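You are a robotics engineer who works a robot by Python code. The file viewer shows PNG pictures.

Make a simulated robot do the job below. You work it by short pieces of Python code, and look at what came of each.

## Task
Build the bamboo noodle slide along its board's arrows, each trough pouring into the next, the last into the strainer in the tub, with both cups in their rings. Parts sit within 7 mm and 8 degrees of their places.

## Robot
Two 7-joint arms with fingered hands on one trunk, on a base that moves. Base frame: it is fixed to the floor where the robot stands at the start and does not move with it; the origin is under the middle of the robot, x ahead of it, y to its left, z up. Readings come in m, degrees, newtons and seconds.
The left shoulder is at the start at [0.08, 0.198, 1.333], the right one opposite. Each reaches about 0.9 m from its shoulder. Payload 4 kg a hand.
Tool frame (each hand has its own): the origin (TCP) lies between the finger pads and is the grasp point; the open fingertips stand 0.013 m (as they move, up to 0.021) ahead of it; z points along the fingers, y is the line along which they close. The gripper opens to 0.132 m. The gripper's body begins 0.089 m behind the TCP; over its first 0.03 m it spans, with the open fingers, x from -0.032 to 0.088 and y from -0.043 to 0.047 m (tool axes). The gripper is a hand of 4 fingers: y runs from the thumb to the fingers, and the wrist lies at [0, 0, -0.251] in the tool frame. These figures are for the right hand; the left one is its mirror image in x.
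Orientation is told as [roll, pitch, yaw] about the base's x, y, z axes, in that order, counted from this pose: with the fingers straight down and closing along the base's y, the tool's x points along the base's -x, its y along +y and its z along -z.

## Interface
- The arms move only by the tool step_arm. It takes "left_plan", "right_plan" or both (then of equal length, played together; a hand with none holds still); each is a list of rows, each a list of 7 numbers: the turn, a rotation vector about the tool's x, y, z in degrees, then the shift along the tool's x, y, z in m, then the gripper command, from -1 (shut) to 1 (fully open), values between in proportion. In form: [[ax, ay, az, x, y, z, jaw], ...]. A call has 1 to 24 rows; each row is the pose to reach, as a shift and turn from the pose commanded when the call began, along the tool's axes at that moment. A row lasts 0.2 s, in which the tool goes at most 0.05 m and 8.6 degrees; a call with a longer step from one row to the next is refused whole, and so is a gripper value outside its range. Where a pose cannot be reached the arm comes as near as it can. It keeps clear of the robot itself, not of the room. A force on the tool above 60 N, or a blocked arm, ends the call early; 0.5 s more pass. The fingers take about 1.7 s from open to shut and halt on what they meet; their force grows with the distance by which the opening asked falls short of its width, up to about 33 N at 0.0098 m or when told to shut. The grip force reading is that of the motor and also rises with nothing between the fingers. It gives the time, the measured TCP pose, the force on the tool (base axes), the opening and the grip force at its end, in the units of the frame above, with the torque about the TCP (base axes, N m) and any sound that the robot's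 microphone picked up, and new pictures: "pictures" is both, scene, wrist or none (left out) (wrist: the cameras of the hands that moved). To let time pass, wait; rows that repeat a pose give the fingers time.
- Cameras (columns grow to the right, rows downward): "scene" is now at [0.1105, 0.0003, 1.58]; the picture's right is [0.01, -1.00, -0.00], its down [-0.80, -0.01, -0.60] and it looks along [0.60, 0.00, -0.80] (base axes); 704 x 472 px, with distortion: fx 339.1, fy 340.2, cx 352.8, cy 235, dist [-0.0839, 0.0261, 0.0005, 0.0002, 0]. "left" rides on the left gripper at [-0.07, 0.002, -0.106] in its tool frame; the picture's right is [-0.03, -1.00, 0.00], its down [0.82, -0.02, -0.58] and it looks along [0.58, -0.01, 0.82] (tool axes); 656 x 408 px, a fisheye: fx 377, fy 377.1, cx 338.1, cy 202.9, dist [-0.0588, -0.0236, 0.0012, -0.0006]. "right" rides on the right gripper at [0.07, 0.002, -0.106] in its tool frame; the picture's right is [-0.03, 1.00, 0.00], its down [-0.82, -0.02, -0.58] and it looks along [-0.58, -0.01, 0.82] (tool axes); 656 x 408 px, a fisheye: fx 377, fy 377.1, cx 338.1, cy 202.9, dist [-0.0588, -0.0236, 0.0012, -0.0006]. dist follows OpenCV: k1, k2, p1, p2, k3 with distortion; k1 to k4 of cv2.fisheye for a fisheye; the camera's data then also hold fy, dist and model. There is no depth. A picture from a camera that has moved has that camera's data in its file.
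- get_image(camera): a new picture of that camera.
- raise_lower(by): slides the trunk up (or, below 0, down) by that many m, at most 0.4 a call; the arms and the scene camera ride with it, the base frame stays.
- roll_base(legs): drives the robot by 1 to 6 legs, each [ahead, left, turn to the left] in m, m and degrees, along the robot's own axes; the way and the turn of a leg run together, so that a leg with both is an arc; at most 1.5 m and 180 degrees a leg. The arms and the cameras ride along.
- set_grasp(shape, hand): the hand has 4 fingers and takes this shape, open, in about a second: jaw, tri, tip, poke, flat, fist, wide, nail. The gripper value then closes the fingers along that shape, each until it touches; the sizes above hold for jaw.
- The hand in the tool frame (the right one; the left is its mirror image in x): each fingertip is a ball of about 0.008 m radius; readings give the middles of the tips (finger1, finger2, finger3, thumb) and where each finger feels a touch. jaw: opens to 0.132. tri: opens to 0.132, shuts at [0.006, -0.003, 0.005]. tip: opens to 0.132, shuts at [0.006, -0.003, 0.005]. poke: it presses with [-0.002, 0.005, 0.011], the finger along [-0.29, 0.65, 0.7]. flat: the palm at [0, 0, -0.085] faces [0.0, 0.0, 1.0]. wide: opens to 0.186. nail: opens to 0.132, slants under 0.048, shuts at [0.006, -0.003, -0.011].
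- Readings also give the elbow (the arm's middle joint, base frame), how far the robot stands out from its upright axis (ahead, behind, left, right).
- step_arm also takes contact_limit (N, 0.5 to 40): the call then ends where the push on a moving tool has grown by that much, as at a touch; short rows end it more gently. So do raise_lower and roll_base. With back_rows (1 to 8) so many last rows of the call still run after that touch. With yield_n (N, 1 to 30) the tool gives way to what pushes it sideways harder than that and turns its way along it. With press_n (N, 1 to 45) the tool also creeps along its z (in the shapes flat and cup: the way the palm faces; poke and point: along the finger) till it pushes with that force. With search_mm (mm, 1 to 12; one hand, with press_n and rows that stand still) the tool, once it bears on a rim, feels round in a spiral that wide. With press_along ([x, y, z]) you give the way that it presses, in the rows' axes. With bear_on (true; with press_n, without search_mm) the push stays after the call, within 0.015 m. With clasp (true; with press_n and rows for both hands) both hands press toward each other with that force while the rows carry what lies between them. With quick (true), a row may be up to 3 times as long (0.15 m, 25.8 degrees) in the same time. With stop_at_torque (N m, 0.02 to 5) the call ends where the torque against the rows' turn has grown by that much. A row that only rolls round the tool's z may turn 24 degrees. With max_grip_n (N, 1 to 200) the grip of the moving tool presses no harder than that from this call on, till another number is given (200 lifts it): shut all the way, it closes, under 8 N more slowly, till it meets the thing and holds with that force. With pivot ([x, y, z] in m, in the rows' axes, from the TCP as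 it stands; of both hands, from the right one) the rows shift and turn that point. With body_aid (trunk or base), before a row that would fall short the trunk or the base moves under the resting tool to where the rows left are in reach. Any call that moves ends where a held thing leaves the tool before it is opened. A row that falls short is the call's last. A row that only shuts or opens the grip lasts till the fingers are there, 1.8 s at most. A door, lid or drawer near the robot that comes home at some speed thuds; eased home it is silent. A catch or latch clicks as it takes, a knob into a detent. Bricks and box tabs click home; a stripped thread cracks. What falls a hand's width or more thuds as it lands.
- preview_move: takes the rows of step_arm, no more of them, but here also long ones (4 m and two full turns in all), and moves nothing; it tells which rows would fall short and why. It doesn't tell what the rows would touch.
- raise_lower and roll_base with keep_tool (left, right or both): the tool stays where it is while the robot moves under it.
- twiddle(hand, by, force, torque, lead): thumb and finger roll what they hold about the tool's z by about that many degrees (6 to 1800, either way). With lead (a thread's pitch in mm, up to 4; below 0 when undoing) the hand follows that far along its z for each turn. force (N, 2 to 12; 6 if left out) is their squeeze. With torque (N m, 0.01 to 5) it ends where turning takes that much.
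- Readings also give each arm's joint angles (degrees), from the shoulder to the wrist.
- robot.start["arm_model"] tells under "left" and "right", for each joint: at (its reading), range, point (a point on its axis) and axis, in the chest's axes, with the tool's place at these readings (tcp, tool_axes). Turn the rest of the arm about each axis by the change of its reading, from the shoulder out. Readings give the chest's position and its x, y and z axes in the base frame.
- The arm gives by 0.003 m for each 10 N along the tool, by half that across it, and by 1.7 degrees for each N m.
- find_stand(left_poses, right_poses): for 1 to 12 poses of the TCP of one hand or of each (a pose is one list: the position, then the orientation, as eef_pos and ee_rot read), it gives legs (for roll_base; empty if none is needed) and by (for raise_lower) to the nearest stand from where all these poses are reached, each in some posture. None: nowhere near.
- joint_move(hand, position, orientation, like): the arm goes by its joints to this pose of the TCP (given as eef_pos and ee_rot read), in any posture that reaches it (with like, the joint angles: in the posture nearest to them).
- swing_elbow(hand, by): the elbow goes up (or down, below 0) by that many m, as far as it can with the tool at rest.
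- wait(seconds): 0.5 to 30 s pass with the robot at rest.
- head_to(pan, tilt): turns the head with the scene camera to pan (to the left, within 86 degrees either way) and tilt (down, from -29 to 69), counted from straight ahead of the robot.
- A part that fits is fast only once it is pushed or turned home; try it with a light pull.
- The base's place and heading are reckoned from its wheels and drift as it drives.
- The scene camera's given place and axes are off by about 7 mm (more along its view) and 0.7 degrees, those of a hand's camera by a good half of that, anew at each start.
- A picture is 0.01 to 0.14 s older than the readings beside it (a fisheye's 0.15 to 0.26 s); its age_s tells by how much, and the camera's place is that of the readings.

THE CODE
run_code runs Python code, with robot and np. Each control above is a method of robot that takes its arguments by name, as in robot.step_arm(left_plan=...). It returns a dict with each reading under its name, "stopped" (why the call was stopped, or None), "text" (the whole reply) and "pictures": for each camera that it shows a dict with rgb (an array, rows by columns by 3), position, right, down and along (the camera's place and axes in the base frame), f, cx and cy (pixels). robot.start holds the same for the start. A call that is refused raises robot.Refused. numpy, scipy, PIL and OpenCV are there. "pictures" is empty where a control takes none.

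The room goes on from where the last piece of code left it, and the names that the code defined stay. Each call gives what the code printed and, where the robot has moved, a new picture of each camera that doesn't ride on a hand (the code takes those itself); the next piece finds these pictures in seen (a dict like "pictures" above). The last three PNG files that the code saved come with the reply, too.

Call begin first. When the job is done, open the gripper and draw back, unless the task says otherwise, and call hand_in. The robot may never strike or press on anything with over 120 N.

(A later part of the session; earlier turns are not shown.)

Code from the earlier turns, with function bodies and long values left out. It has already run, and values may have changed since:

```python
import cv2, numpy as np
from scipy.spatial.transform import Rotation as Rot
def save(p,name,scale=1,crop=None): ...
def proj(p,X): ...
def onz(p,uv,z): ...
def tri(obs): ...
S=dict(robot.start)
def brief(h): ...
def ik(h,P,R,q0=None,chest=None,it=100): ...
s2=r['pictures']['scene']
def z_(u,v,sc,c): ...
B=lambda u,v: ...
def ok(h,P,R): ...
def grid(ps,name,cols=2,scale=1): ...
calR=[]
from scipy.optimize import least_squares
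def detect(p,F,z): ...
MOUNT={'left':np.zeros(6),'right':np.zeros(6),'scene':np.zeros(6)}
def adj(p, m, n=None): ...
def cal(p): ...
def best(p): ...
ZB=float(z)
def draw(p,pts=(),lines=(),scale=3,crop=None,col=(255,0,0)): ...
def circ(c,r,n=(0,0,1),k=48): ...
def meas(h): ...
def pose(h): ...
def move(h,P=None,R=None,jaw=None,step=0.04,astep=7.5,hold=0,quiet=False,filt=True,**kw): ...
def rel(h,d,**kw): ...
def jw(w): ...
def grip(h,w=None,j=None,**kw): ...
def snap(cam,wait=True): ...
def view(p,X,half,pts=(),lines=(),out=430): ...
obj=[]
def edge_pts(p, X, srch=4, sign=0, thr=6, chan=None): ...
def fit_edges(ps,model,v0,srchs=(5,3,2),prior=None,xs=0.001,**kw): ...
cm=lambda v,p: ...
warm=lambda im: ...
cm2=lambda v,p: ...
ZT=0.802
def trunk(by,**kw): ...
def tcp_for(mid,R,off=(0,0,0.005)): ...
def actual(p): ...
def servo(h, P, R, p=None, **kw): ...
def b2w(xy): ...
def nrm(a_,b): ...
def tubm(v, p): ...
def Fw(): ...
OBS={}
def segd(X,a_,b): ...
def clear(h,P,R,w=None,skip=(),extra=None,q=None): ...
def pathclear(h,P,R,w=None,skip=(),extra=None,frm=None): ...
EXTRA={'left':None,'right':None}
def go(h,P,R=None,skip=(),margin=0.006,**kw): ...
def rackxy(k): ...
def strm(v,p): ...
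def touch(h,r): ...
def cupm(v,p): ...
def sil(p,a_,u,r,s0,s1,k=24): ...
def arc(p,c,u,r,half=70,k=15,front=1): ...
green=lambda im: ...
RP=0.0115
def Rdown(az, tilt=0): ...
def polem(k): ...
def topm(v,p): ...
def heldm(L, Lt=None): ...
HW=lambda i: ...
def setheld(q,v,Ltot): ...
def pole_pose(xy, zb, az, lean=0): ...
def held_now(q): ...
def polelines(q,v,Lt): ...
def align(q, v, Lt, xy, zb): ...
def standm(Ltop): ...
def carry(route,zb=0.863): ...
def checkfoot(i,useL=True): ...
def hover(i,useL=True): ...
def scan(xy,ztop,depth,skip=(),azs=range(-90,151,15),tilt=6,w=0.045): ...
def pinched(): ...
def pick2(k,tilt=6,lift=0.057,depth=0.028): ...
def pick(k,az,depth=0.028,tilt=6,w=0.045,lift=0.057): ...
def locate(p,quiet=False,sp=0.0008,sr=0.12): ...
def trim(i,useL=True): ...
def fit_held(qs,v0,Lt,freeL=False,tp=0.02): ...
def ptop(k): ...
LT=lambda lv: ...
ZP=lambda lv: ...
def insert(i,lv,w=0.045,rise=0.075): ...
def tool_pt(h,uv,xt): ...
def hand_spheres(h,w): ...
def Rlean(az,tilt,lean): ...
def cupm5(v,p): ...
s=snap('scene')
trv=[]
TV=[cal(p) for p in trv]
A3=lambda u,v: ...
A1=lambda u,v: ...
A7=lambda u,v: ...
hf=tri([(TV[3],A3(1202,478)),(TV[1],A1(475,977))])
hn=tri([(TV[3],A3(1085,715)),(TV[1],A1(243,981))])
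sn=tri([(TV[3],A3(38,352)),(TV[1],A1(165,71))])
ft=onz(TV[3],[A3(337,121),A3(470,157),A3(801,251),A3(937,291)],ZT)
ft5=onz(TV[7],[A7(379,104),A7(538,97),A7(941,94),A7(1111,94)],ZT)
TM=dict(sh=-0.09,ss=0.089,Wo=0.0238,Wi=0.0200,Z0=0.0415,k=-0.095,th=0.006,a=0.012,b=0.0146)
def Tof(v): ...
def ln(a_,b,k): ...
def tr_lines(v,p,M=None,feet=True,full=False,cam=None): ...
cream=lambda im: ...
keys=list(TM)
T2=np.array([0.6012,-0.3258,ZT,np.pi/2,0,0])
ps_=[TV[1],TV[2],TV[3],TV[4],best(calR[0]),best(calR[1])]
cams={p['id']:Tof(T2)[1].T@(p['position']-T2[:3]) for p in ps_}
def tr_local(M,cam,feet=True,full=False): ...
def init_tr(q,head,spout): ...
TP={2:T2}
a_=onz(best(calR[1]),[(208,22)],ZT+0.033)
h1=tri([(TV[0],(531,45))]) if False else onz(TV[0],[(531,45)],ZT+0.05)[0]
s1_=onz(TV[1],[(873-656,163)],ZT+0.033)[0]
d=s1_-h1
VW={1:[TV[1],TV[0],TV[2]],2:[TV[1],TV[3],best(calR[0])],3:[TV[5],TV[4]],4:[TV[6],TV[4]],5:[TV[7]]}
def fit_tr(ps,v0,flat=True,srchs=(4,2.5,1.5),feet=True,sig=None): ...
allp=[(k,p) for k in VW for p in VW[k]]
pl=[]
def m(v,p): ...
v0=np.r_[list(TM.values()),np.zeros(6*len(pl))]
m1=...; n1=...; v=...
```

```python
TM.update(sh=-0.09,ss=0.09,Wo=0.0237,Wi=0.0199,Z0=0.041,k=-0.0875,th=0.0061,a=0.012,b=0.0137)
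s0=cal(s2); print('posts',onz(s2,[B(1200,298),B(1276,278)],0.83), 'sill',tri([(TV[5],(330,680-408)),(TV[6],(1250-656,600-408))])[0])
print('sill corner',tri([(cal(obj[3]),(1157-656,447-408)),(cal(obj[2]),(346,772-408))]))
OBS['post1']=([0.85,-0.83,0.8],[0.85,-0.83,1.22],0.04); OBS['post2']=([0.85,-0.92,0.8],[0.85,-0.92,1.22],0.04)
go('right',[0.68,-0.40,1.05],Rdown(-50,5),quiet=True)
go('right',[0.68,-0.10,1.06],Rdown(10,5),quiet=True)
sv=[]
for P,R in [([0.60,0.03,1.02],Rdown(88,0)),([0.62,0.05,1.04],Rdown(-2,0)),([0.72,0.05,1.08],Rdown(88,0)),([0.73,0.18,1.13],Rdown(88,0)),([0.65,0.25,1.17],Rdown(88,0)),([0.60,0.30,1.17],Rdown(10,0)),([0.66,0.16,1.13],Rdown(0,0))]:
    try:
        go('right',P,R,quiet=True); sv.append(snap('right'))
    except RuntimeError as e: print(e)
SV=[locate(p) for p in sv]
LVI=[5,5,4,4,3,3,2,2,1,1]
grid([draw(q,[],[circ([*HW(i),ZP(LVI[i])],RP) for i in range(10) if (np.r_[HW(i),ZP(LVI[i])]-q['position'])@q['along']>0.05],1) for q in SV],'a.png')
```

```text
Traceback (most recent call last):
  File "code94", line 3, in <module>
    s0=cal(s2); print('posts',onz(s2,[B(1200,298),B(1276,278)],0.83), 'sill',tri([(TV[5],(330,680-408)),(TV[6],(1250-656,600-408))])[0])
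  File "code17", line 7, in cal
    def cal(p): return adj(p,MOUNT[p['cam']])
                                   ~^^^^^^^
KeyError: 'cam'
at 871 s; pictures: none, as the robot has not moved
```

```python
PO=onz(s2,[B(1200,298),B(1276,278)],0.83); print('posts',PO)
print('sill corner',tri([(cal(obj[3]),(1157-656,447-408)),(cal(obj[2]),(346,772-408))]))
for j in(0,1): OBS['post%d'%j]=([PO[j,0]-0.02,PO[j,1],0.8],[PO[j,0]-0.02,PO[j,1],1.22],0.045)
go('right',[0.68,-0.40,1.05],Rdown(-50,5),quiet=True)
go('right',[0.68,-0.10,1.06],Rdown(10,5),quiet=True)
sv=[]
for P,R in [([0.60,0.03,1.02],Rdown(88,0)),([0.62,0.05,1.04],Rdown(-2,0)),([0.72,0.05,1.08],Rdown(88,0)),([0.73,0.18,1.13],Rdown(88,0)),([0.65,0.25,1.17],Rdown(88,0)),([0.60,0.30,1.17],Rdown(10,0)),([0.66,0.16,1.13],Rdown(0,0))]:
    try:
        go('right',P,R,quiet=True); sv.append(snap('right'))
    except RuntimeError as e: print(e)
SV=[locate(p) for p in sv]
LVI=[5,5,4,4,3,3,2,2,1,1]
grid([draw(q,[],[circ([*HW(i),ZP(LVI[i])],RP) for i in range(10) if (np.r_[HW(i),ZP(LVI[i])]-q['position'])@q['along']>0.05],1) for q in SV],'a.png')
```

```text
posts [[ 0.8886 -0.8385  0.83  ]
 [ 0.8867 -0.9292  0.83  ]]
sill corner (array([1.0199, 0.0297, 0.8754]), [[5.5, -0.7], [3.8, -2.6]])
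locate [10, 12, 13] rot [-0.08  0.1   0.18] mm [-0.5 -0.4 -0.7] rms 0.9
locate [10, 12] rot [-0.03  0.09 -0.1 ] mm [-0.6 -0.9 -0.5] rms 0.57
locate [10, 13, 14] rot [-0.02  0.09 -0.24] mm [-1.2 -2.2  0.3] rms 29.11
locate [10] rot [ 0.03  0.01 -0.  ] mm [-0.1  0.2  0.1] rms 0.1
locate [10, 11] rot [ 0.08  0.05 -0.06] mm [-0.3  0.5  0.2] rms 0.62
locate [11, 12, 13] rot [ 0.01  0.04 -0.06] mm [-0.3 -0.2 -0.2] rms 0.37
locate [10, 11, 12, 13] rot [ 0.04  0.1  -0.11] mm [-0.7 -0.2  0.2] rms 0.71
at 895 s; pictures: scene, a.png
```

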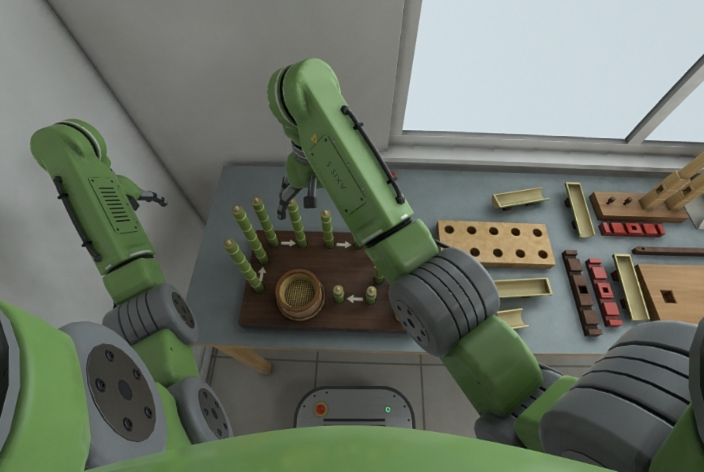

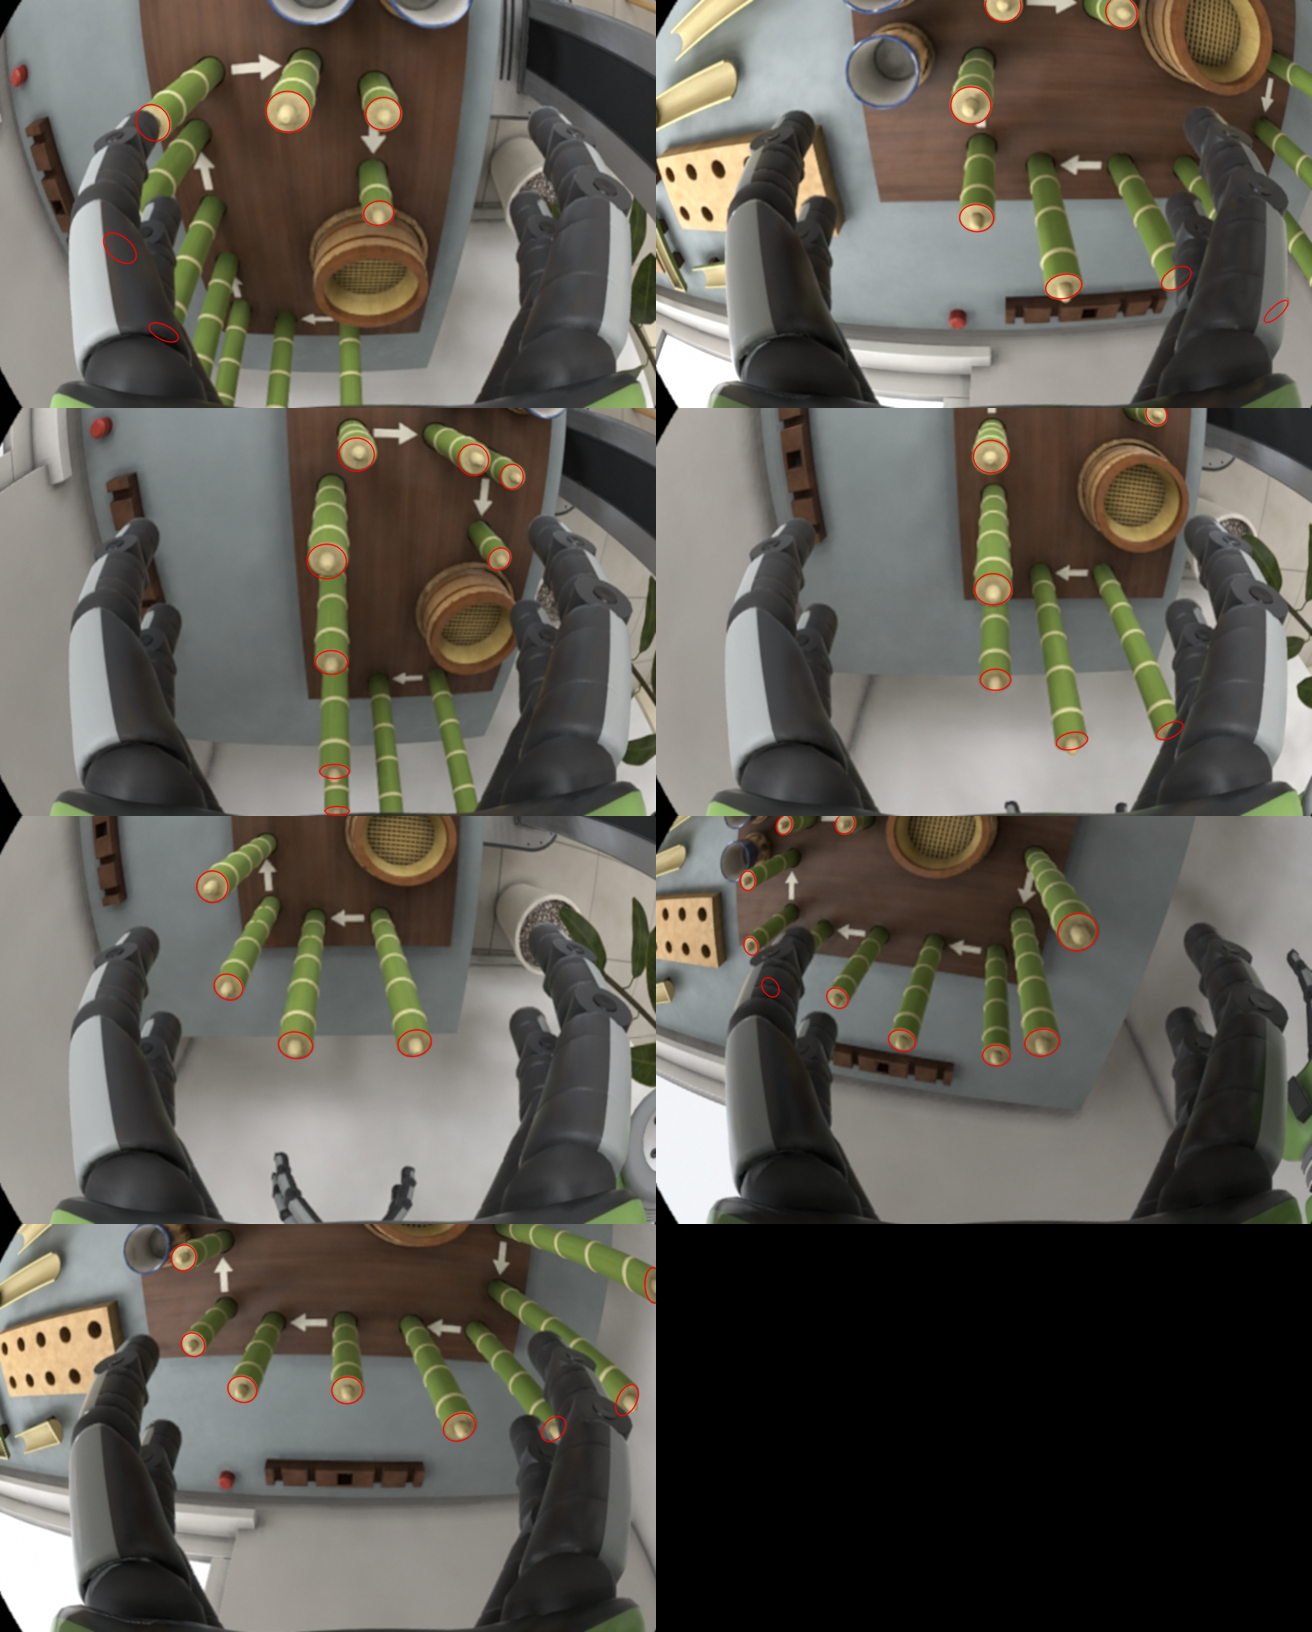

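```python
def locate(p,quiet=False,sp=0.0008,sr=0.12,tol=3.5):
    q=cal(p); det=detect(q,Fw(),ZB); ks=[k for k in det if ('P%d'%k) not in OBS and np.linalg.norm(onz(q,[det[k]],ZB)[0,:2]-Fw()[k])<tol/1000 and (k>=10)]
    p.pop('n',None)
    if len(ks)<1:
        if not quiet: print('locate: none')
        return q
    X=np.c_[Fw()[ks],np.full(len(ks),ZB)]; U=np.array([det[k] for k in ks])
    f=least_squares(lambda n:np.r_[((proj(adj(p,MOUNT[p['cam']],n),X)-U)/0.5).ravel(),n[:3]/np.radians(sr),n[3:]/sp],np.zeros(6),x_scale=0.001,loss='soft_l1',f_scale=2)
    p['n']=f.x
    if not quiet: print('locate',ks,'rot',np.degrees(f.x[:3]).round(2),'mm',(f.x[3:]*1000).round(1),'rms',np.std(f.fun).round(2))
    return adj(p,MOUNT[p['cam']],f.x)
SV=[locate(p,True) for p in sv]
vis={0:[7,8,9],1:[5,6,7],2:[4,5,6,7,8,9],3:[1,2,3,4],4:[0,1,2,3],5:[0,1,2,3,4],6:[3,4,5,6,7]}
TOP=np.array([[*HW(i),ZP(LVI[i])] for i in range(10)])
for i in range(10):
    ps_=[SV[j] for j in vis if i in vis[j]]
    v,m,n=fit_edges(ps_,lambda v,p:[circ(v[:3],v[3],k=40)],np.r_[TOP[i],0.0114],srchs=(3,2,2),chan=cream,prior=lambda v:np.r_[(v[3]-0.0114)/0.0002])
    print(i,len(ps_),((v[:3]-TOP[i])*1000).round(1),round(v[3]*1000,1),round(m,2))
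def tr_tool(v,side,s=0.0,below=0.0045,h='right'):
    t,R=Tof(v); k=TM['k']; ax=R@np.array([1,0,k])/np.hypot(1,k); n=R@np.array([-k,0,1])/np.hypot(1,k)
    x=-side*ax*(1 if h=='right' else -1); Rt=np.stack([x,np.cross(-n,x),-n],1)
    mid=t+R@np.array([s,0,TM['Z0']+k*s])-n*below
    return mid-Rt@[0,0,0.005],Rt
def slot(j):
    a_,b_=HW(2*j),HW(2*j+1); d=b_-a_; return np.r_[(a_+b_)/2,ZP(5-j),np.arctan2(d[1],d[0]),0,0]
for j in range(5):
    for sd in(1,-1):
        P,R=tr_tool(slot(j),sd); ra=np.degrees(np.arctan2(P[1]+0.1,P[0]-0.277)); az=np.degrees(slot(j)[3])+(0 if sd==1 else 180); rel_=(az-ra+140)%360-140
        q,e=ik('right',P,R,[-ra,0,60,45,125,140,25-rel_]); q2,e2=ik('right',P+[0,0,0.04],R,q); print(j,sd,q.round(0),e<5e-4,e2<5e-4,clear('right',P,R,0.07))
```

```text
0 2 [ 0.   0.7 -1.2] 11.1 0.24
1 3 [ 0.2  0.5 -1.5] 11.1 0.32
2 3 [-0.   0.4 -1.4] 11.3 0.36
3 4 [-0.6  0.7 -0.9] 11.4 0.34
4 4 [ 0.1  0.9 -1.2] 11.4 0.28
5 3 [ 0.1  0.1 -0.5] 11.4 0.49
6 3 [-0.3  0.5 -0.7] 11.4 0.19
7 4 [-0.2  0.3 -0.5] 11.5 0.22
8 2 [-0.5  1.  -0.8] 11.6 0.22
9 2 [ 0.2  0.8 -0.5] 11.5 0.25
0 1 [-48.  43.  39.  25. 128. 143.  86.] True True (0.0375, 'P1', 0)
0 -1 [-48.  43.  39.  25. 128. 142. -94.] True True (0.0375, 'P1', 27)
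1 1 [-38.  44.  19.  46. 134. 134. 171.] True True (0.0228, 'P1', 19)
1 -1 [-38.  39.  33.  33. 139. 127.  -5.] True True (0.0228, 'P1', 10)
2 1 [-24.  11.  51.  47. 134. 135. 156.] True True (0.0365, 'P5', 0)
2 -1 [-24.  11.  51.  47. 134. 135. -24.] True True (0.0365, 'P5', 27)
3 1 [ -19.  -16.   59.   66.  130.  132. -117.] True True (0.0224, 'P5', 20)
3 -1 [-19. -16.  59.  66. 130. 132.  63.] True True (0.0224, 'P5', 11)
4 1 [-35. -23.  59.  66. 127. 133. -13.] True True (0.0223, 'P7', 20)
4 -1 [-35. -23.  59.  66. 127. 133. 167.] True True (0.0223, 'P7', 11)
at 895 s; pictures: none, as the robot has not moved
```

```python
DT=np.array([0,0.0005,-0.0008])
def slot(j):
    a_,b_=HW(2*j),HW(2*j+1); d=b_-a_; return np.r_[np.r_[(a_+b_)/2,ZP(5-j)]+DT,np.arctan2(d[1],d[0]),0,0]
def tr_caps():
    z=lambda s:TM['Z0']+TM['k']*s; C=[]
    for an in np.radians([-88,-60,-30,0,30,60,88]):
        w=0.0215*np.sin(an); dz=-0.0215*np.cos(an)-0.002*(abs(an)>1.5); C.append(((-0.088,w,z(-0.088)+dz),(0.088,w,z(0.088)+dz),0.003))
    C.append(((-0.087,-0.021,z(-0.087)-0.003),(-0.087,0.021,z(-0.087)-0.003),0.003))
    for c in(-0.04,0.04): C.append(((c,0,0.013),(c,0,0.016),0.014))
    return C
def add_tr(name,v):
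    t,R=Tof(v)
    for j,(a_,b_,r) in enumerate(tr_caps()): OBS[f'{name}_{j}']=(R@np.array(a_)+t,R@np.array(b_)+t,r)
def del_tr(name):
    for k in [k for k in OBS if k.startswith(name+'_')]: OBS.pop(k)
def tr_keys(name): return tuple(k for k in OBS if k.startswith(name+'_'))
for k in TP: TP[k][2]=ZT-0.001; add_tr('T%d'%k,TP[k])
def tr_hover(k,side,up_=0.06,w=0.064):
    P,R=tr_tool(TP[k],side)
    go('right',P+[0,0,up_],R,jaw=jw(w),quiet=True)
    p=snap('right'); q=cal(p); v0=TP[k].copy()
    v,m,n=fit_tr([q],v0,srchs=(8,4,2.5,1.5),sig=np.array([.02,.02,.001,.2,.001,.001])); print('fit',v[:3],np.degrees(v[3:]).round(2),round(m,2),n,'moved mm',((v-v0)[:3]*1000).round(1)); TP[k]=v; add_tr('T%d'%k,v)
    save(draw(q,[],tr_lines(v,q),2),'a.png'); P,R=tr_tool(v,side)
    print(pathclear('right',P,R,w,tr_keys('T%d'%k)),ok('right',P,R),S['right_joint angles']); return p
go('right',[0.68,0.0,1.10],Rdown(30,0),quiet=True)
go('right',[0.66,-0.25,1.0],Rdown(60,0),quiet=True)
pT=tr_hover(2,1)
```

```text
fit [ 0.6006 -0.3276  0.8011] [90.22 -0.    0.02] 0.23 122 moved mm [ 0.3 -1.9  0.1]
(0.0074, 'T1_6', 9) True [31.9, -25.5, 73.7, 45.0, 140.3, 110.0, -68.3]
at 901 s; pictures: scene, a.png
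```

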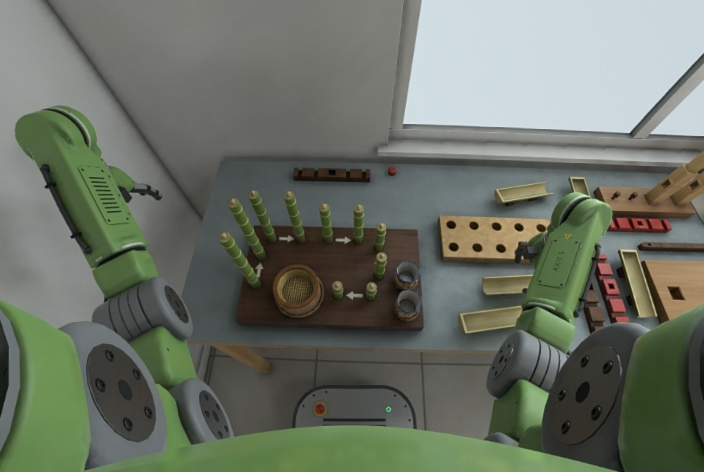

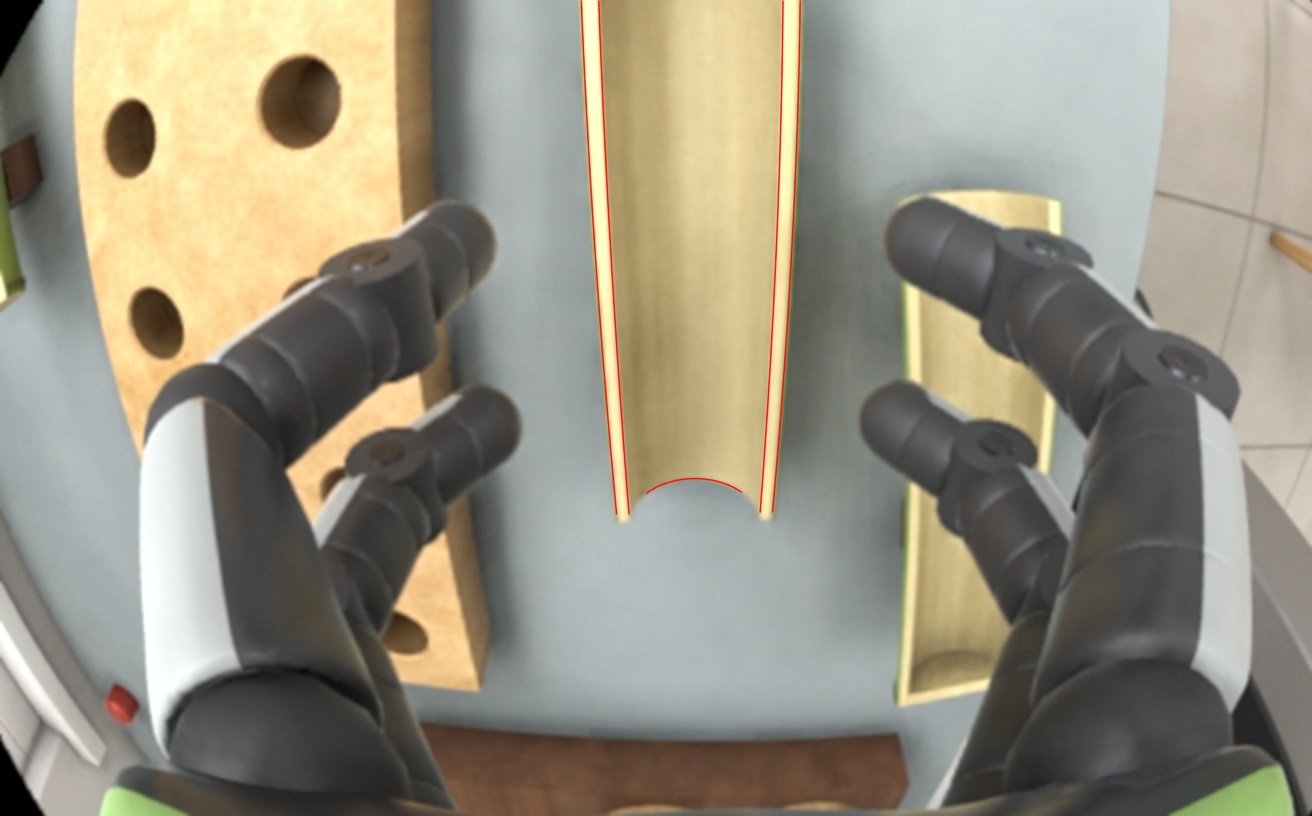

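```python
INH={}
def v_from(t,R):
    e=Rot.from_matrix(R).as_euler('ZYX'); return np.r_[t,e]
def tr_now(q):
    Pt,Rt=q['tcp']; return v_from(Pt+Rt@INH['t'],Rt@INH['R'])
def tr_sethand(q,v):
    Pt,Rt=q['tcp']; t,R=Tof(v); INH['t']=Rt.T@(t-Pt); INH['R']=Rt.T@R
    E=[]
    for a_,b_,r in tr_caps():
        for X in ln(a_,b_,max(2,int(np.linalg.norm(np.array(b_)-a_)/0.008))): E.append([*(INH['t']+INH['R']@X),r])
    EXTRA['right']=np.array(E)
def tr_grasp(k,side,p,force=15,lift=0.03):
    h='right'; P,R=tr_tool(TP[k],side)
    r=servo(h,P,R,p,step=0.01,contact_limit=3,quiet=True); assert not r['stopped']
    p=snap(h); q=cal(p)
    v,m,n=fit_tr([q],TP[k],srchs=(8,4,2.5,1.5),feet=False,sig=np.array([.02,.02,.002,.2,.002,.002])); P,R=tr_tool(v,side); d=P-p['tcp'][0]; print('close fit',v[:3],np.degrees(v[3:]).round(2),round(m,2),n,'corr',(d*1000).round(1))
    assert np.linalg.norm(d)<0.006
    servo(h,P,R,p,quiet=True); p=snap(h); q=cal(p)
    v,m,n=fit_tr([q],v,srchs=(8,4,2.5,1.5),feet=False,sig=np.array([.02,.02,.002,.2,.002,.002])); tr_sethand(q,v); INH['t0'],INH['R0']=INH['t'].copy(),INH['R'].copy(); print('before',INH['t'],v[2])
    r=grip(h,j=-1,max_grip_n=force,hold=3); touch(h,r); print(brief(h)); assert 0.036<S['right_width']<0.05
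    del_tr('T%d'%k)
    r=rel(h,[0,0,lift],step=0.006,filt=False,quiet=True); assert not r['stopped']
    p=snap(h); q=cal(p); v,m,n=fit_tr([q],tr_now(q),flat=False,srchs=(8,4,2.5,1.5),feet=False); tr_sethand(q,v)
    print('held',v[:3],np.degrees(v[3:]).round(2),round(m,2),n,INH['t'],brief(h))
    save(draw(q,[],tr_lines(v,q,feet=False),2),'a.png')
tr_grasp(2,1,pT)
```

```text
close fit [ 0.6001 -0.3268  0.8027] [90.14  0.01  0.02] 0.24 110 corr [ 0.1  0.5 -1.3]
before [-0.003   0.0007  0.0408] 0.8013627054760906
right_fingertips: [[0.0178, 0.0275, 0.0053], [-0.0174, 0.0274, 0.0049], [-0.018, -0.0275, 0.005], [0.0189, -0.0263, 0.0048]]
right_touch: [[0.0181, 0.0235, 0.0039], [-0.0186, 0.0228, 0.004], [-0.0185, -0.0231, 0.0042], [0.0186, -0.0224, 0.0038]]
right pos [0.5982, -0.3264, 0.8411] rot [-0.2, 5.0, 90.0] F [0.5, 0.2, 0.6] T [0.01, -0.02, 0.01] w 0.0403 g 15.0 q [32.0, -20.7, 63.4, 43.0, 145.1, 99.7, -62.4] stop None
held [ 0.5997 -0.3292  0.8354] [89.21  0.14 -0.88] 0.35 100 [-0.0019  0.0005  0.0377] right pos [0.5989, -0.3272, 0.8724] rot [-0.2, 5.0, 90.0] F [-0.1, 0.4, -0.5] T [-0.01, 0.0, -0.03] w 0.0403 g 15.6 q [32.1, -23.4, 68.4, 44.8, 142.6, 105.4, -65.4] stop None
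at 909 s; pictures: scene, a.png
```

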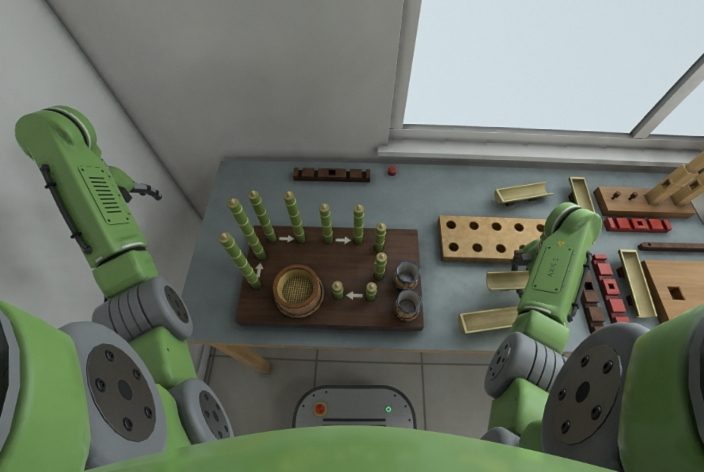

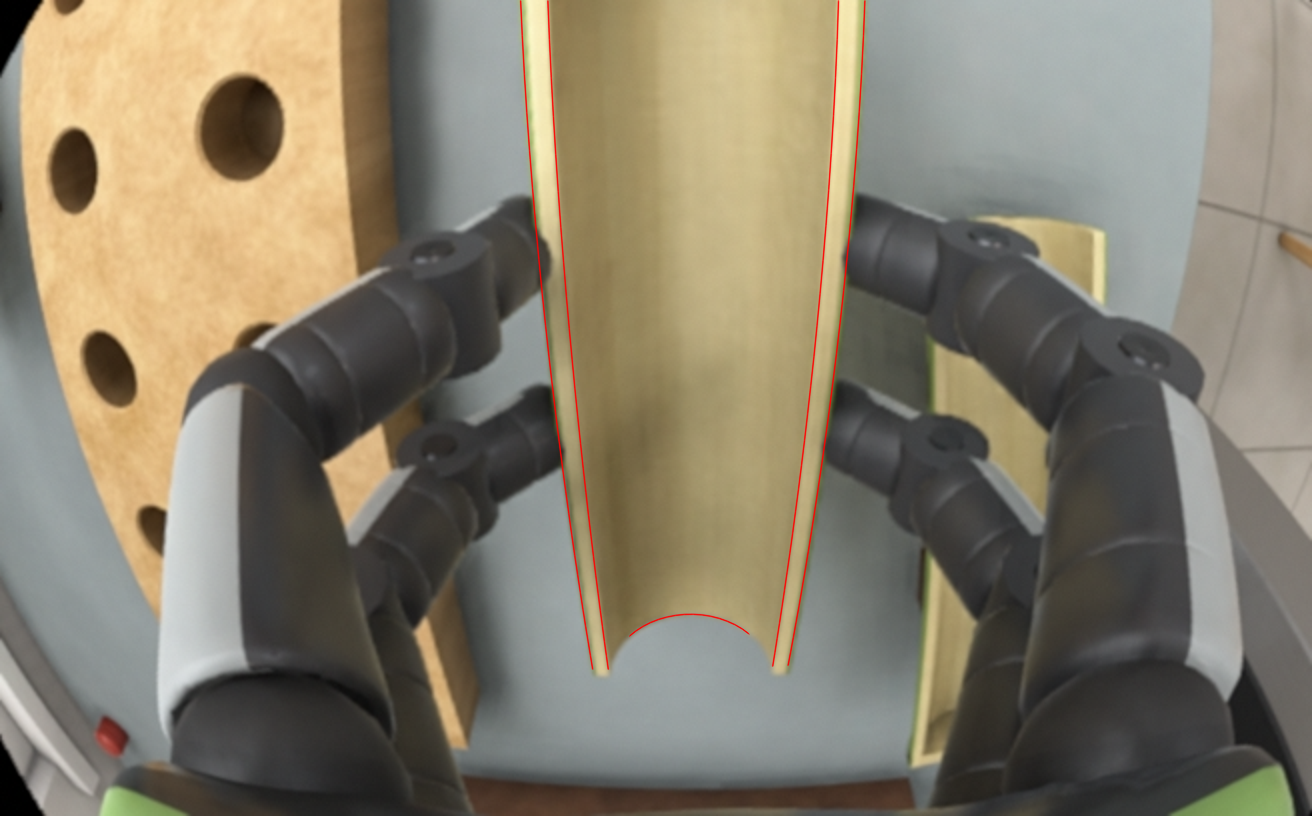

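```python
def tr_pose(v,dz=0,dxy=(0,0)):
    t,R=Tof(v); Rt=R@INH['R'].T; return t+[dxy[0],dxy[1],dz]-Rt@INH['t'],Rt
def tr_err(j,refit=True,name='a.png'):
    p=snap('right'); q=locate(p,True); v=tr_now(q); m=n=0
    if refit:
        v,m,n=fit_tr([q],v,flat=False,srchs=(4,2.5,1.5),feet=False,sig=np.array([.002,.002,.002,.02,.02,.02]))
    t,R=Tof(v); ts,Rs=Tof(slot(j)); e=[Rs.T@(t+R@[c,0,0]-ts)-[c,0,0] for c in(-0.04,0.04)]
    print('foot err (along,across,up) mm',(e[0]*1000).round(1),(e[1]*1000).round(1),'roll',round(np.degrees(v[5]),2),round(m,2),n,'n' in p,'F',S['right_ft_force'],S['right_ft_torque'])
    save(draw(q,[],tr_lines(v,q,feet=False)+[circ([*(HW(i)+DT[:2]),ZP(LVI[i])+DT[2]],RP) for i in range(10) if i//2!=j and (np.r_[HW(i),ZP(LVI[i])]-q['position'])@q['along']>0.05],2),name)
    return q,v,e
def tr_align(j,q,v,dz):
    Pt,Rt=q['tcp']; t,R=Tof(v); ts,Rs=Tof(slot(j)); dR=Rs@R.T; Pn=ts+[0,0,dz]-dR@(t-Pt); Pe,Re=q['est']
    return move('right',Pe+Pn-Pt,dR@Re,filt=False,step=0.006,quiet=True)
INH['t'][0]=(INH['t'][0]+INH['t0'][0])/2
P,R=tr_pose(slot(4),0.078)
go('right',[0.60,-0.31,P[2]],R,step=0.025,quiet=True)
go('right',[0.61,-0.10,P[2]],R,step=0.025,quiet=True)
go('right',P,R,step=0.025)
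go('right',*tr_pose(slot(4),0.03),step=0.012)
q,v,e=tr_err(4)
s=snap('scene'); save(s,'b.png',5,(260,200,430,340))
```

```text
right pos [0.6051, -0.1972, 1.0158] rot [0.8, 4.9, 88.3] F [0.7, 1.1, -0.6] T [-0.02, 0.02, -0.01] w 0.0403 g 15.3 q [12.6, -40.1, 89.8, 60.1, 120.0, 141.0, -67.8] stop stopped in row 7 (right hand): the arm was blocked (arm near the robot's body); the commanded pose is now the measured one
Traceback (most recent call last):
  File "code99", line 18, in <module>
    go('right',[0.61,-0.10,P[2]],R,step=0.025,quiet=True)
    ~~^^^^^^^^^^^^^^^^^^^^^^^^^^^^^^^^^^^^^^^^^^^^^^^^^^^
  File "code34", line 46, in go
    if r['stopped'] and 'contact_limit' not in kw: raise RuntimeError(r['stopped'])
                                                   ^^^^^^^^^^^^^^^^^^^^^^^^^^^^^^^^
RuntimeError: stopped in row 7 (right hand): the arm was blocked (arm near the robot's body); the commanded pose is now the measured one
at 913 s; pictures: scene
```

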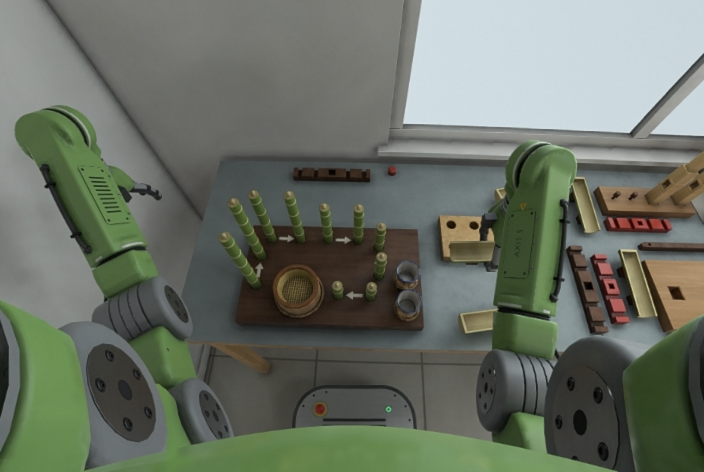

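```python
P,R=tr_pose(slot(4),0.078)
go('right',[0.68,-0.20,P[2]],R,step=0.02)
go('right',[0.67,-0.08,P[2]],R,step=0.02)
go('right',[0.62,0.03,P[2]],R,step=0.02)
go('right',P,R,step=0.02)
go('right',*tr_pose(slot(4),0.03),step=0.012)
q,v,e=tr_err(4)
s=snap('scene'); save(s,'b.png',5,(260,200,430,340))
```

```text
clear (0.1051, 'cupB', 132) right pos [0.6798, -0.2016, 1.0184] rot [0.7, 5.1, 88.4] F [-0.6, -0.1, -1.0] T [0.0, 0.0, 0.02] w 0.0403 g 15.2 q [10.7, -17.8, 81.1, 45.7, 120.9, 139.7, -64.8] stop None
clear (0.0369, 'P6', 110) right pos [0.6695, -0.0804, 1.0122] rot [0.8, 4.7, 88.8] F [-0.1, 0.0, 0.5] T [0.01, 0.02, 0.0] w 0.0403 g 14.9 q [-5.9, -21.5, 80.4, 50.9, 118.0, 144.1, -52.0] stop None
clear (0.0118, 'P7', 206) right pos [0.6193, 0.0297, 1.016] rot [0.8, 5.0, 88.8] F [-0.9, 0.1, -0.7] T [-0.03, -0.07, 0.01] w 0.0403 g 15.1 q [-23.5, -27.3, 81.9, 56.7, 113.2, 150.5, -39.6] stop None
clear (0.0241, 'P7', 204) right pos [0.5766, 0.0947, 1.014] rot [0.7, 4.8, 88.8] F [0.0, 0.3, -0.3] T [0.0, -0.01, -0.01] w 0.0403 g 15.3 q [-35.4, -28.6, 81.2, 58.6, 112.6, 152.1, -28.8] stop None
clear (0.0122, 'P8', 204) right pos [0.5758, 0.0974, 0.968] rot [0.8, 4.8, 88.8] F [-0.7, -0.2, 0.4] T [-0.04, -0.03, 0.02] w 0.0403 g 15.3 q [-35.5, -25.0, 68.8, 63.7, 119.5, 143.8, -21.7] stop None
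foot err (along,across,up) mm [ 0.3  0.  30.9] [ 0.3  0.4 30.7] roll 0.21 0.34 104 True F [-0.8, 0.1, -0.3] [0.02, -0.01, -0.01]
at 922 s; pictures: scene, a.png, b.png
```

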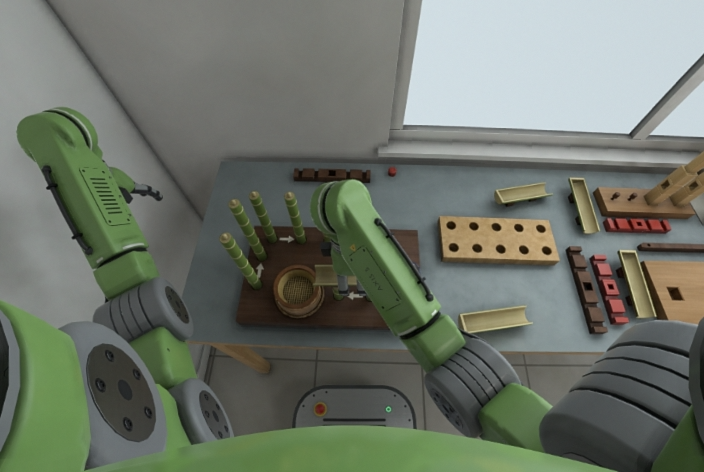

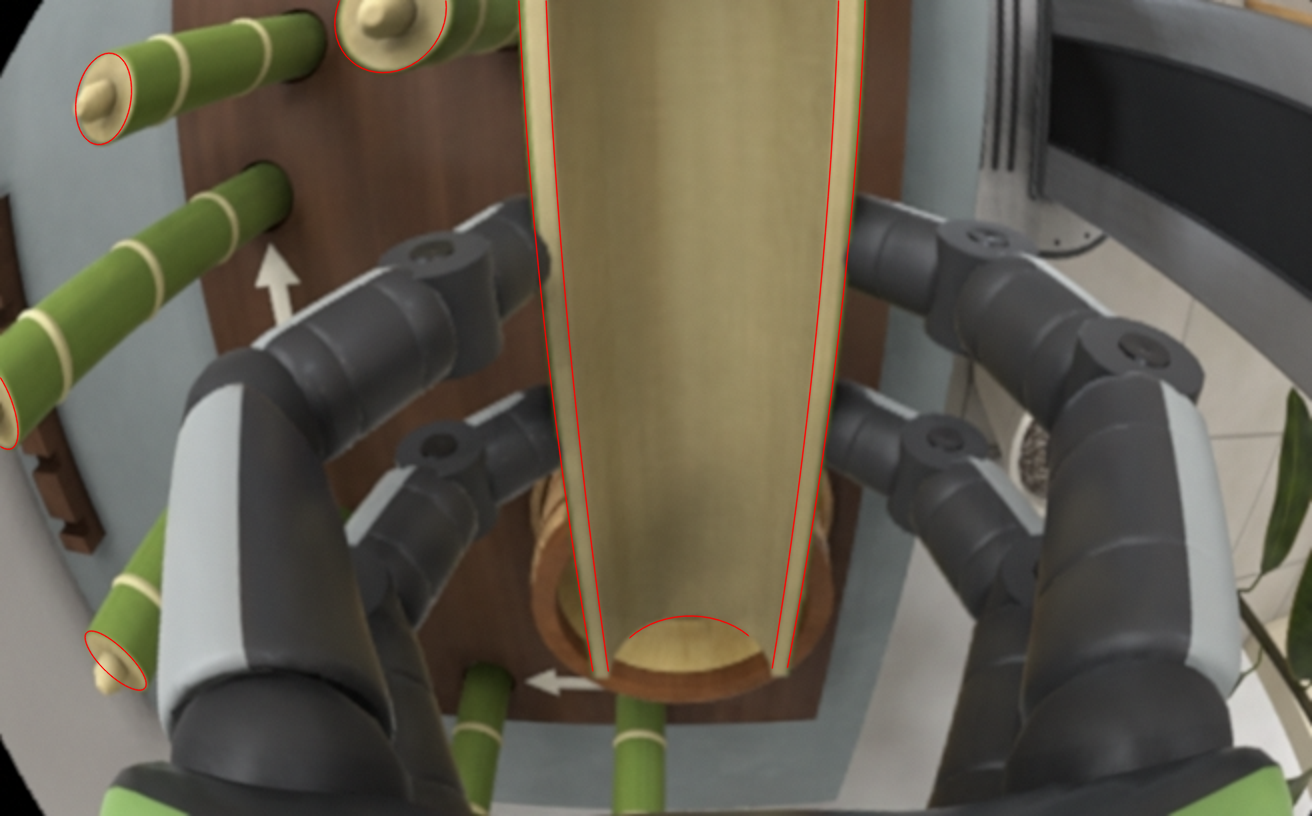

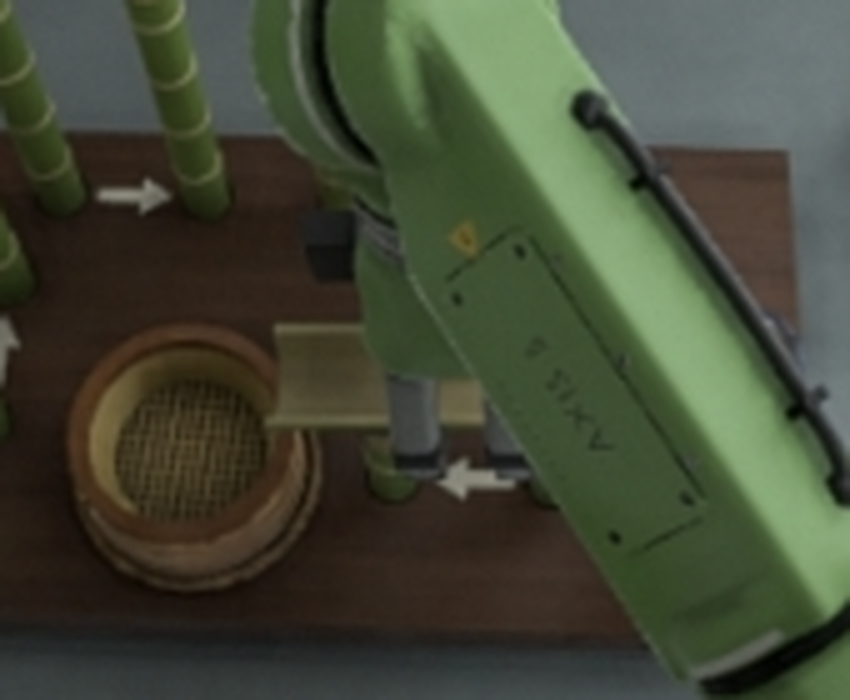

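```python
tr_sethand(q,v)
tr_align(4,q,v,0.021)
q,v,e=tr_err(4)
d=-(e[0]+e[1])/2; ts,Rs=Tof(slot(4)); dd=Rs@[d[0],d[1],0]*0.6
rel('right',dd,filt=False,quiet=True)
r=rel('right',[0,0,d[2]+0.003],step=0.0015,contact_limit=3,filt=False); touch('right',r)
q,v,e=tr_err(4)
```

```text
foot err (along,across,up) mm [-0.2 -1.4 21.8] [-0.2 -1.7 21.7] roll 0.28 0.36 105 False F [-0.3, -0.4, -0.5] [0.0, 0.0, -0.02]
right pos [0.5765, 0.0948, 0.9401] rot [0.4, 4.8, 88.2] F [-0.1, 0.3, -1.7] T [0.02, 0.0, -0.01] w 0.0405 g 14.8 q [-35.5, -23.3, 62.1, 66.0, 123.7, 138.0, -16.6] stop None
right_fingertips: [[0.0178, 0.0275, 0.0053], [-0.0174, 0.0274, 0.0049], [-0.018, -0.0275, 0.005], [0.0189, -0.0263, 0.0048]]
right_touch: [[0.018, 0.023, 0.0031], [-0.0186, 0.0232, 0.0037], [-0.0178, -0.0228, 0.0039], [0.0192, -0.0218, 0.0038]]
foot err (along,across,up) mm [-0.6 -2.   3. ] [-0.6 -2.6  2.9] roll -0.31 0.36 105 False F [0.3, 0.2, -0.9] [-0.01, -0.01, -0.01]
at 927 s; pictures: scene, a.png
```

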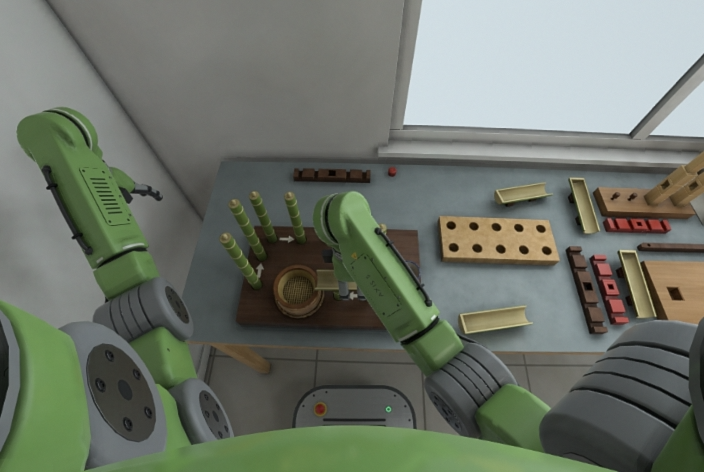

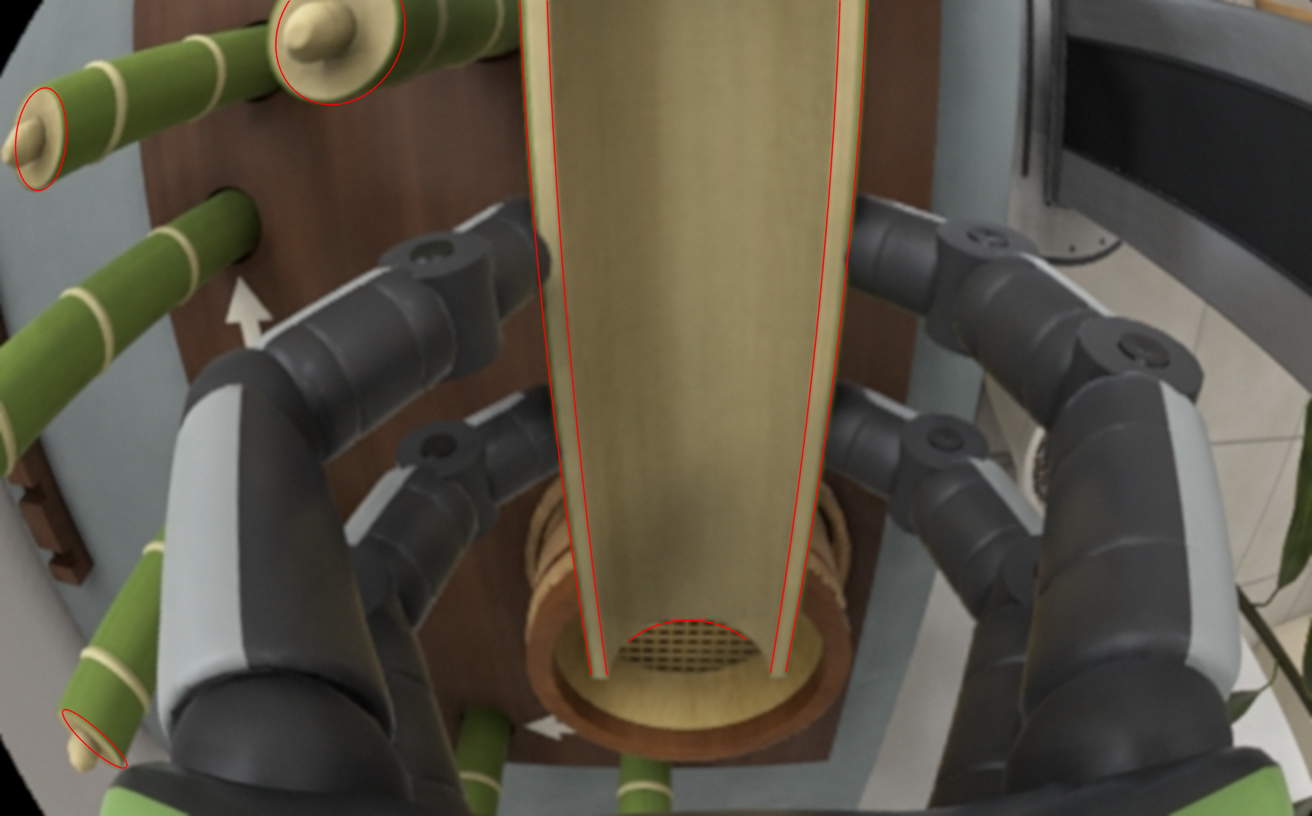

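```python
def creep(n=7,lim=3,st=0.0012):
    for j in range(n):
        r=rel('right',[0,0,-st],filt=False,hold=2,quiet=True); print(S['right_eef_pos'][2],S['right_ft_force'],S['right_ft_torque'])
        if S['right_ft_force'][2]>lim: return True
    return False
print(creep()); q,v,e=tr_err(4)
```

```text
0.9393 [-0.1, 0.8, 1.8] [-0.06, 0.0, -0.02]
0.939 [-0.4, 0.5, 3.3] [-0.01, -0.01, 0.01]
True
foot err (along,across,up) mm [2.6 0.7 1.8] [ 2.6 -0.1  1.2] roll -0.24 0.3 97 False F [0.2, 1.3, 3.3] [-0.03, -0.02, 0.0]
at 929 s; pictures: scene, a.png
```

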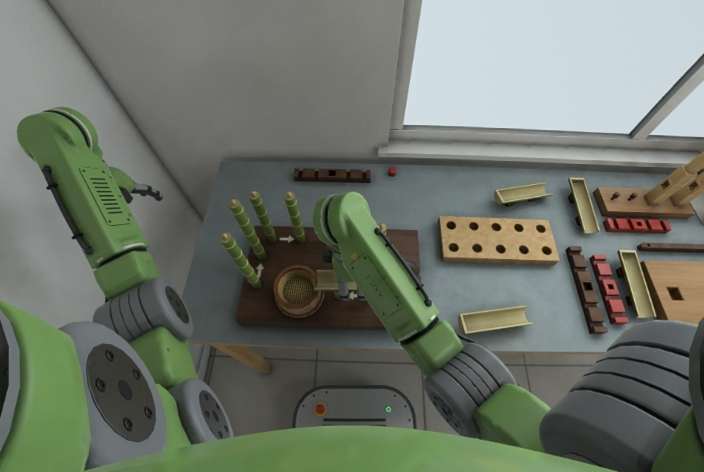

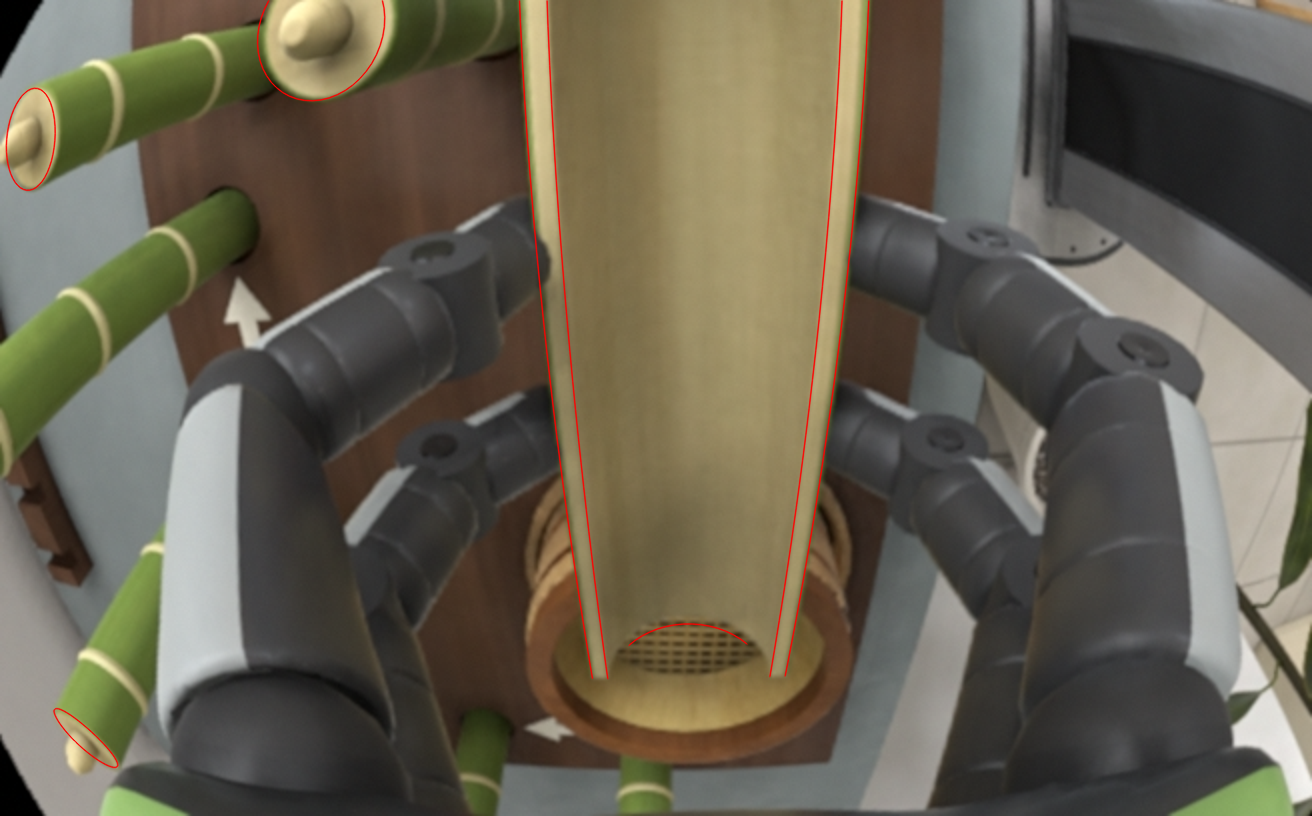

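```python
def tr_release(j,w=0.064,rise=0.05):
    rel('right',[0,0,0.001],filt=False,quiet=True)
    grip('right',w); EXTRA['right']=None
    p=snap('right'); q=locate(p,True); v,m,n=fit_tr([q],slot(j),flat=False,srchs=(8,4,2.5,1.5),feet=False); d=v-slot(j); print('released',(d[:3]*1000).round(1),np.degrees(d[3:]).round(2),round(m,2),n)
    go('right',pose('right')[0]+[0,0,rise],step=0.012,quiet=True); add_tr('S%d'%j,slot(j))
tr_release(4)
go('right',[0.68,0.07,1.06],Rdown(100,0),quiet=True)
go('right',[0.70,0.08,1.09],Rdown(175,0),jaw=1,quiet=True)
p=snap('right'); q=locate(p); v,m,n=fit_tr([q],slot(4),flat=False); d=v-slot(4); print((d[:3]*1000).round(1),np.degrees(d[3:]).round(2),round(m,2),n)
save(view(q,slot(4)[:3]+[0,0.03,0.01],0.14,[],tr_lines(slot(4),q,full=True),1000),'a.png')
```

```text
released [-1.2  4.4  0.7] [-0.74  0.52  2.97] 0.32 116
locate [12, 14] rot [-0.07  0.03  0.04] mm [-0.4 -0.8 -0.1] rms 0.47
[ 0.6 -0.2  0.6] [-0.38  0.28 -0.35] 0.15 192
at 937 s; pictures: scene, a.png
```

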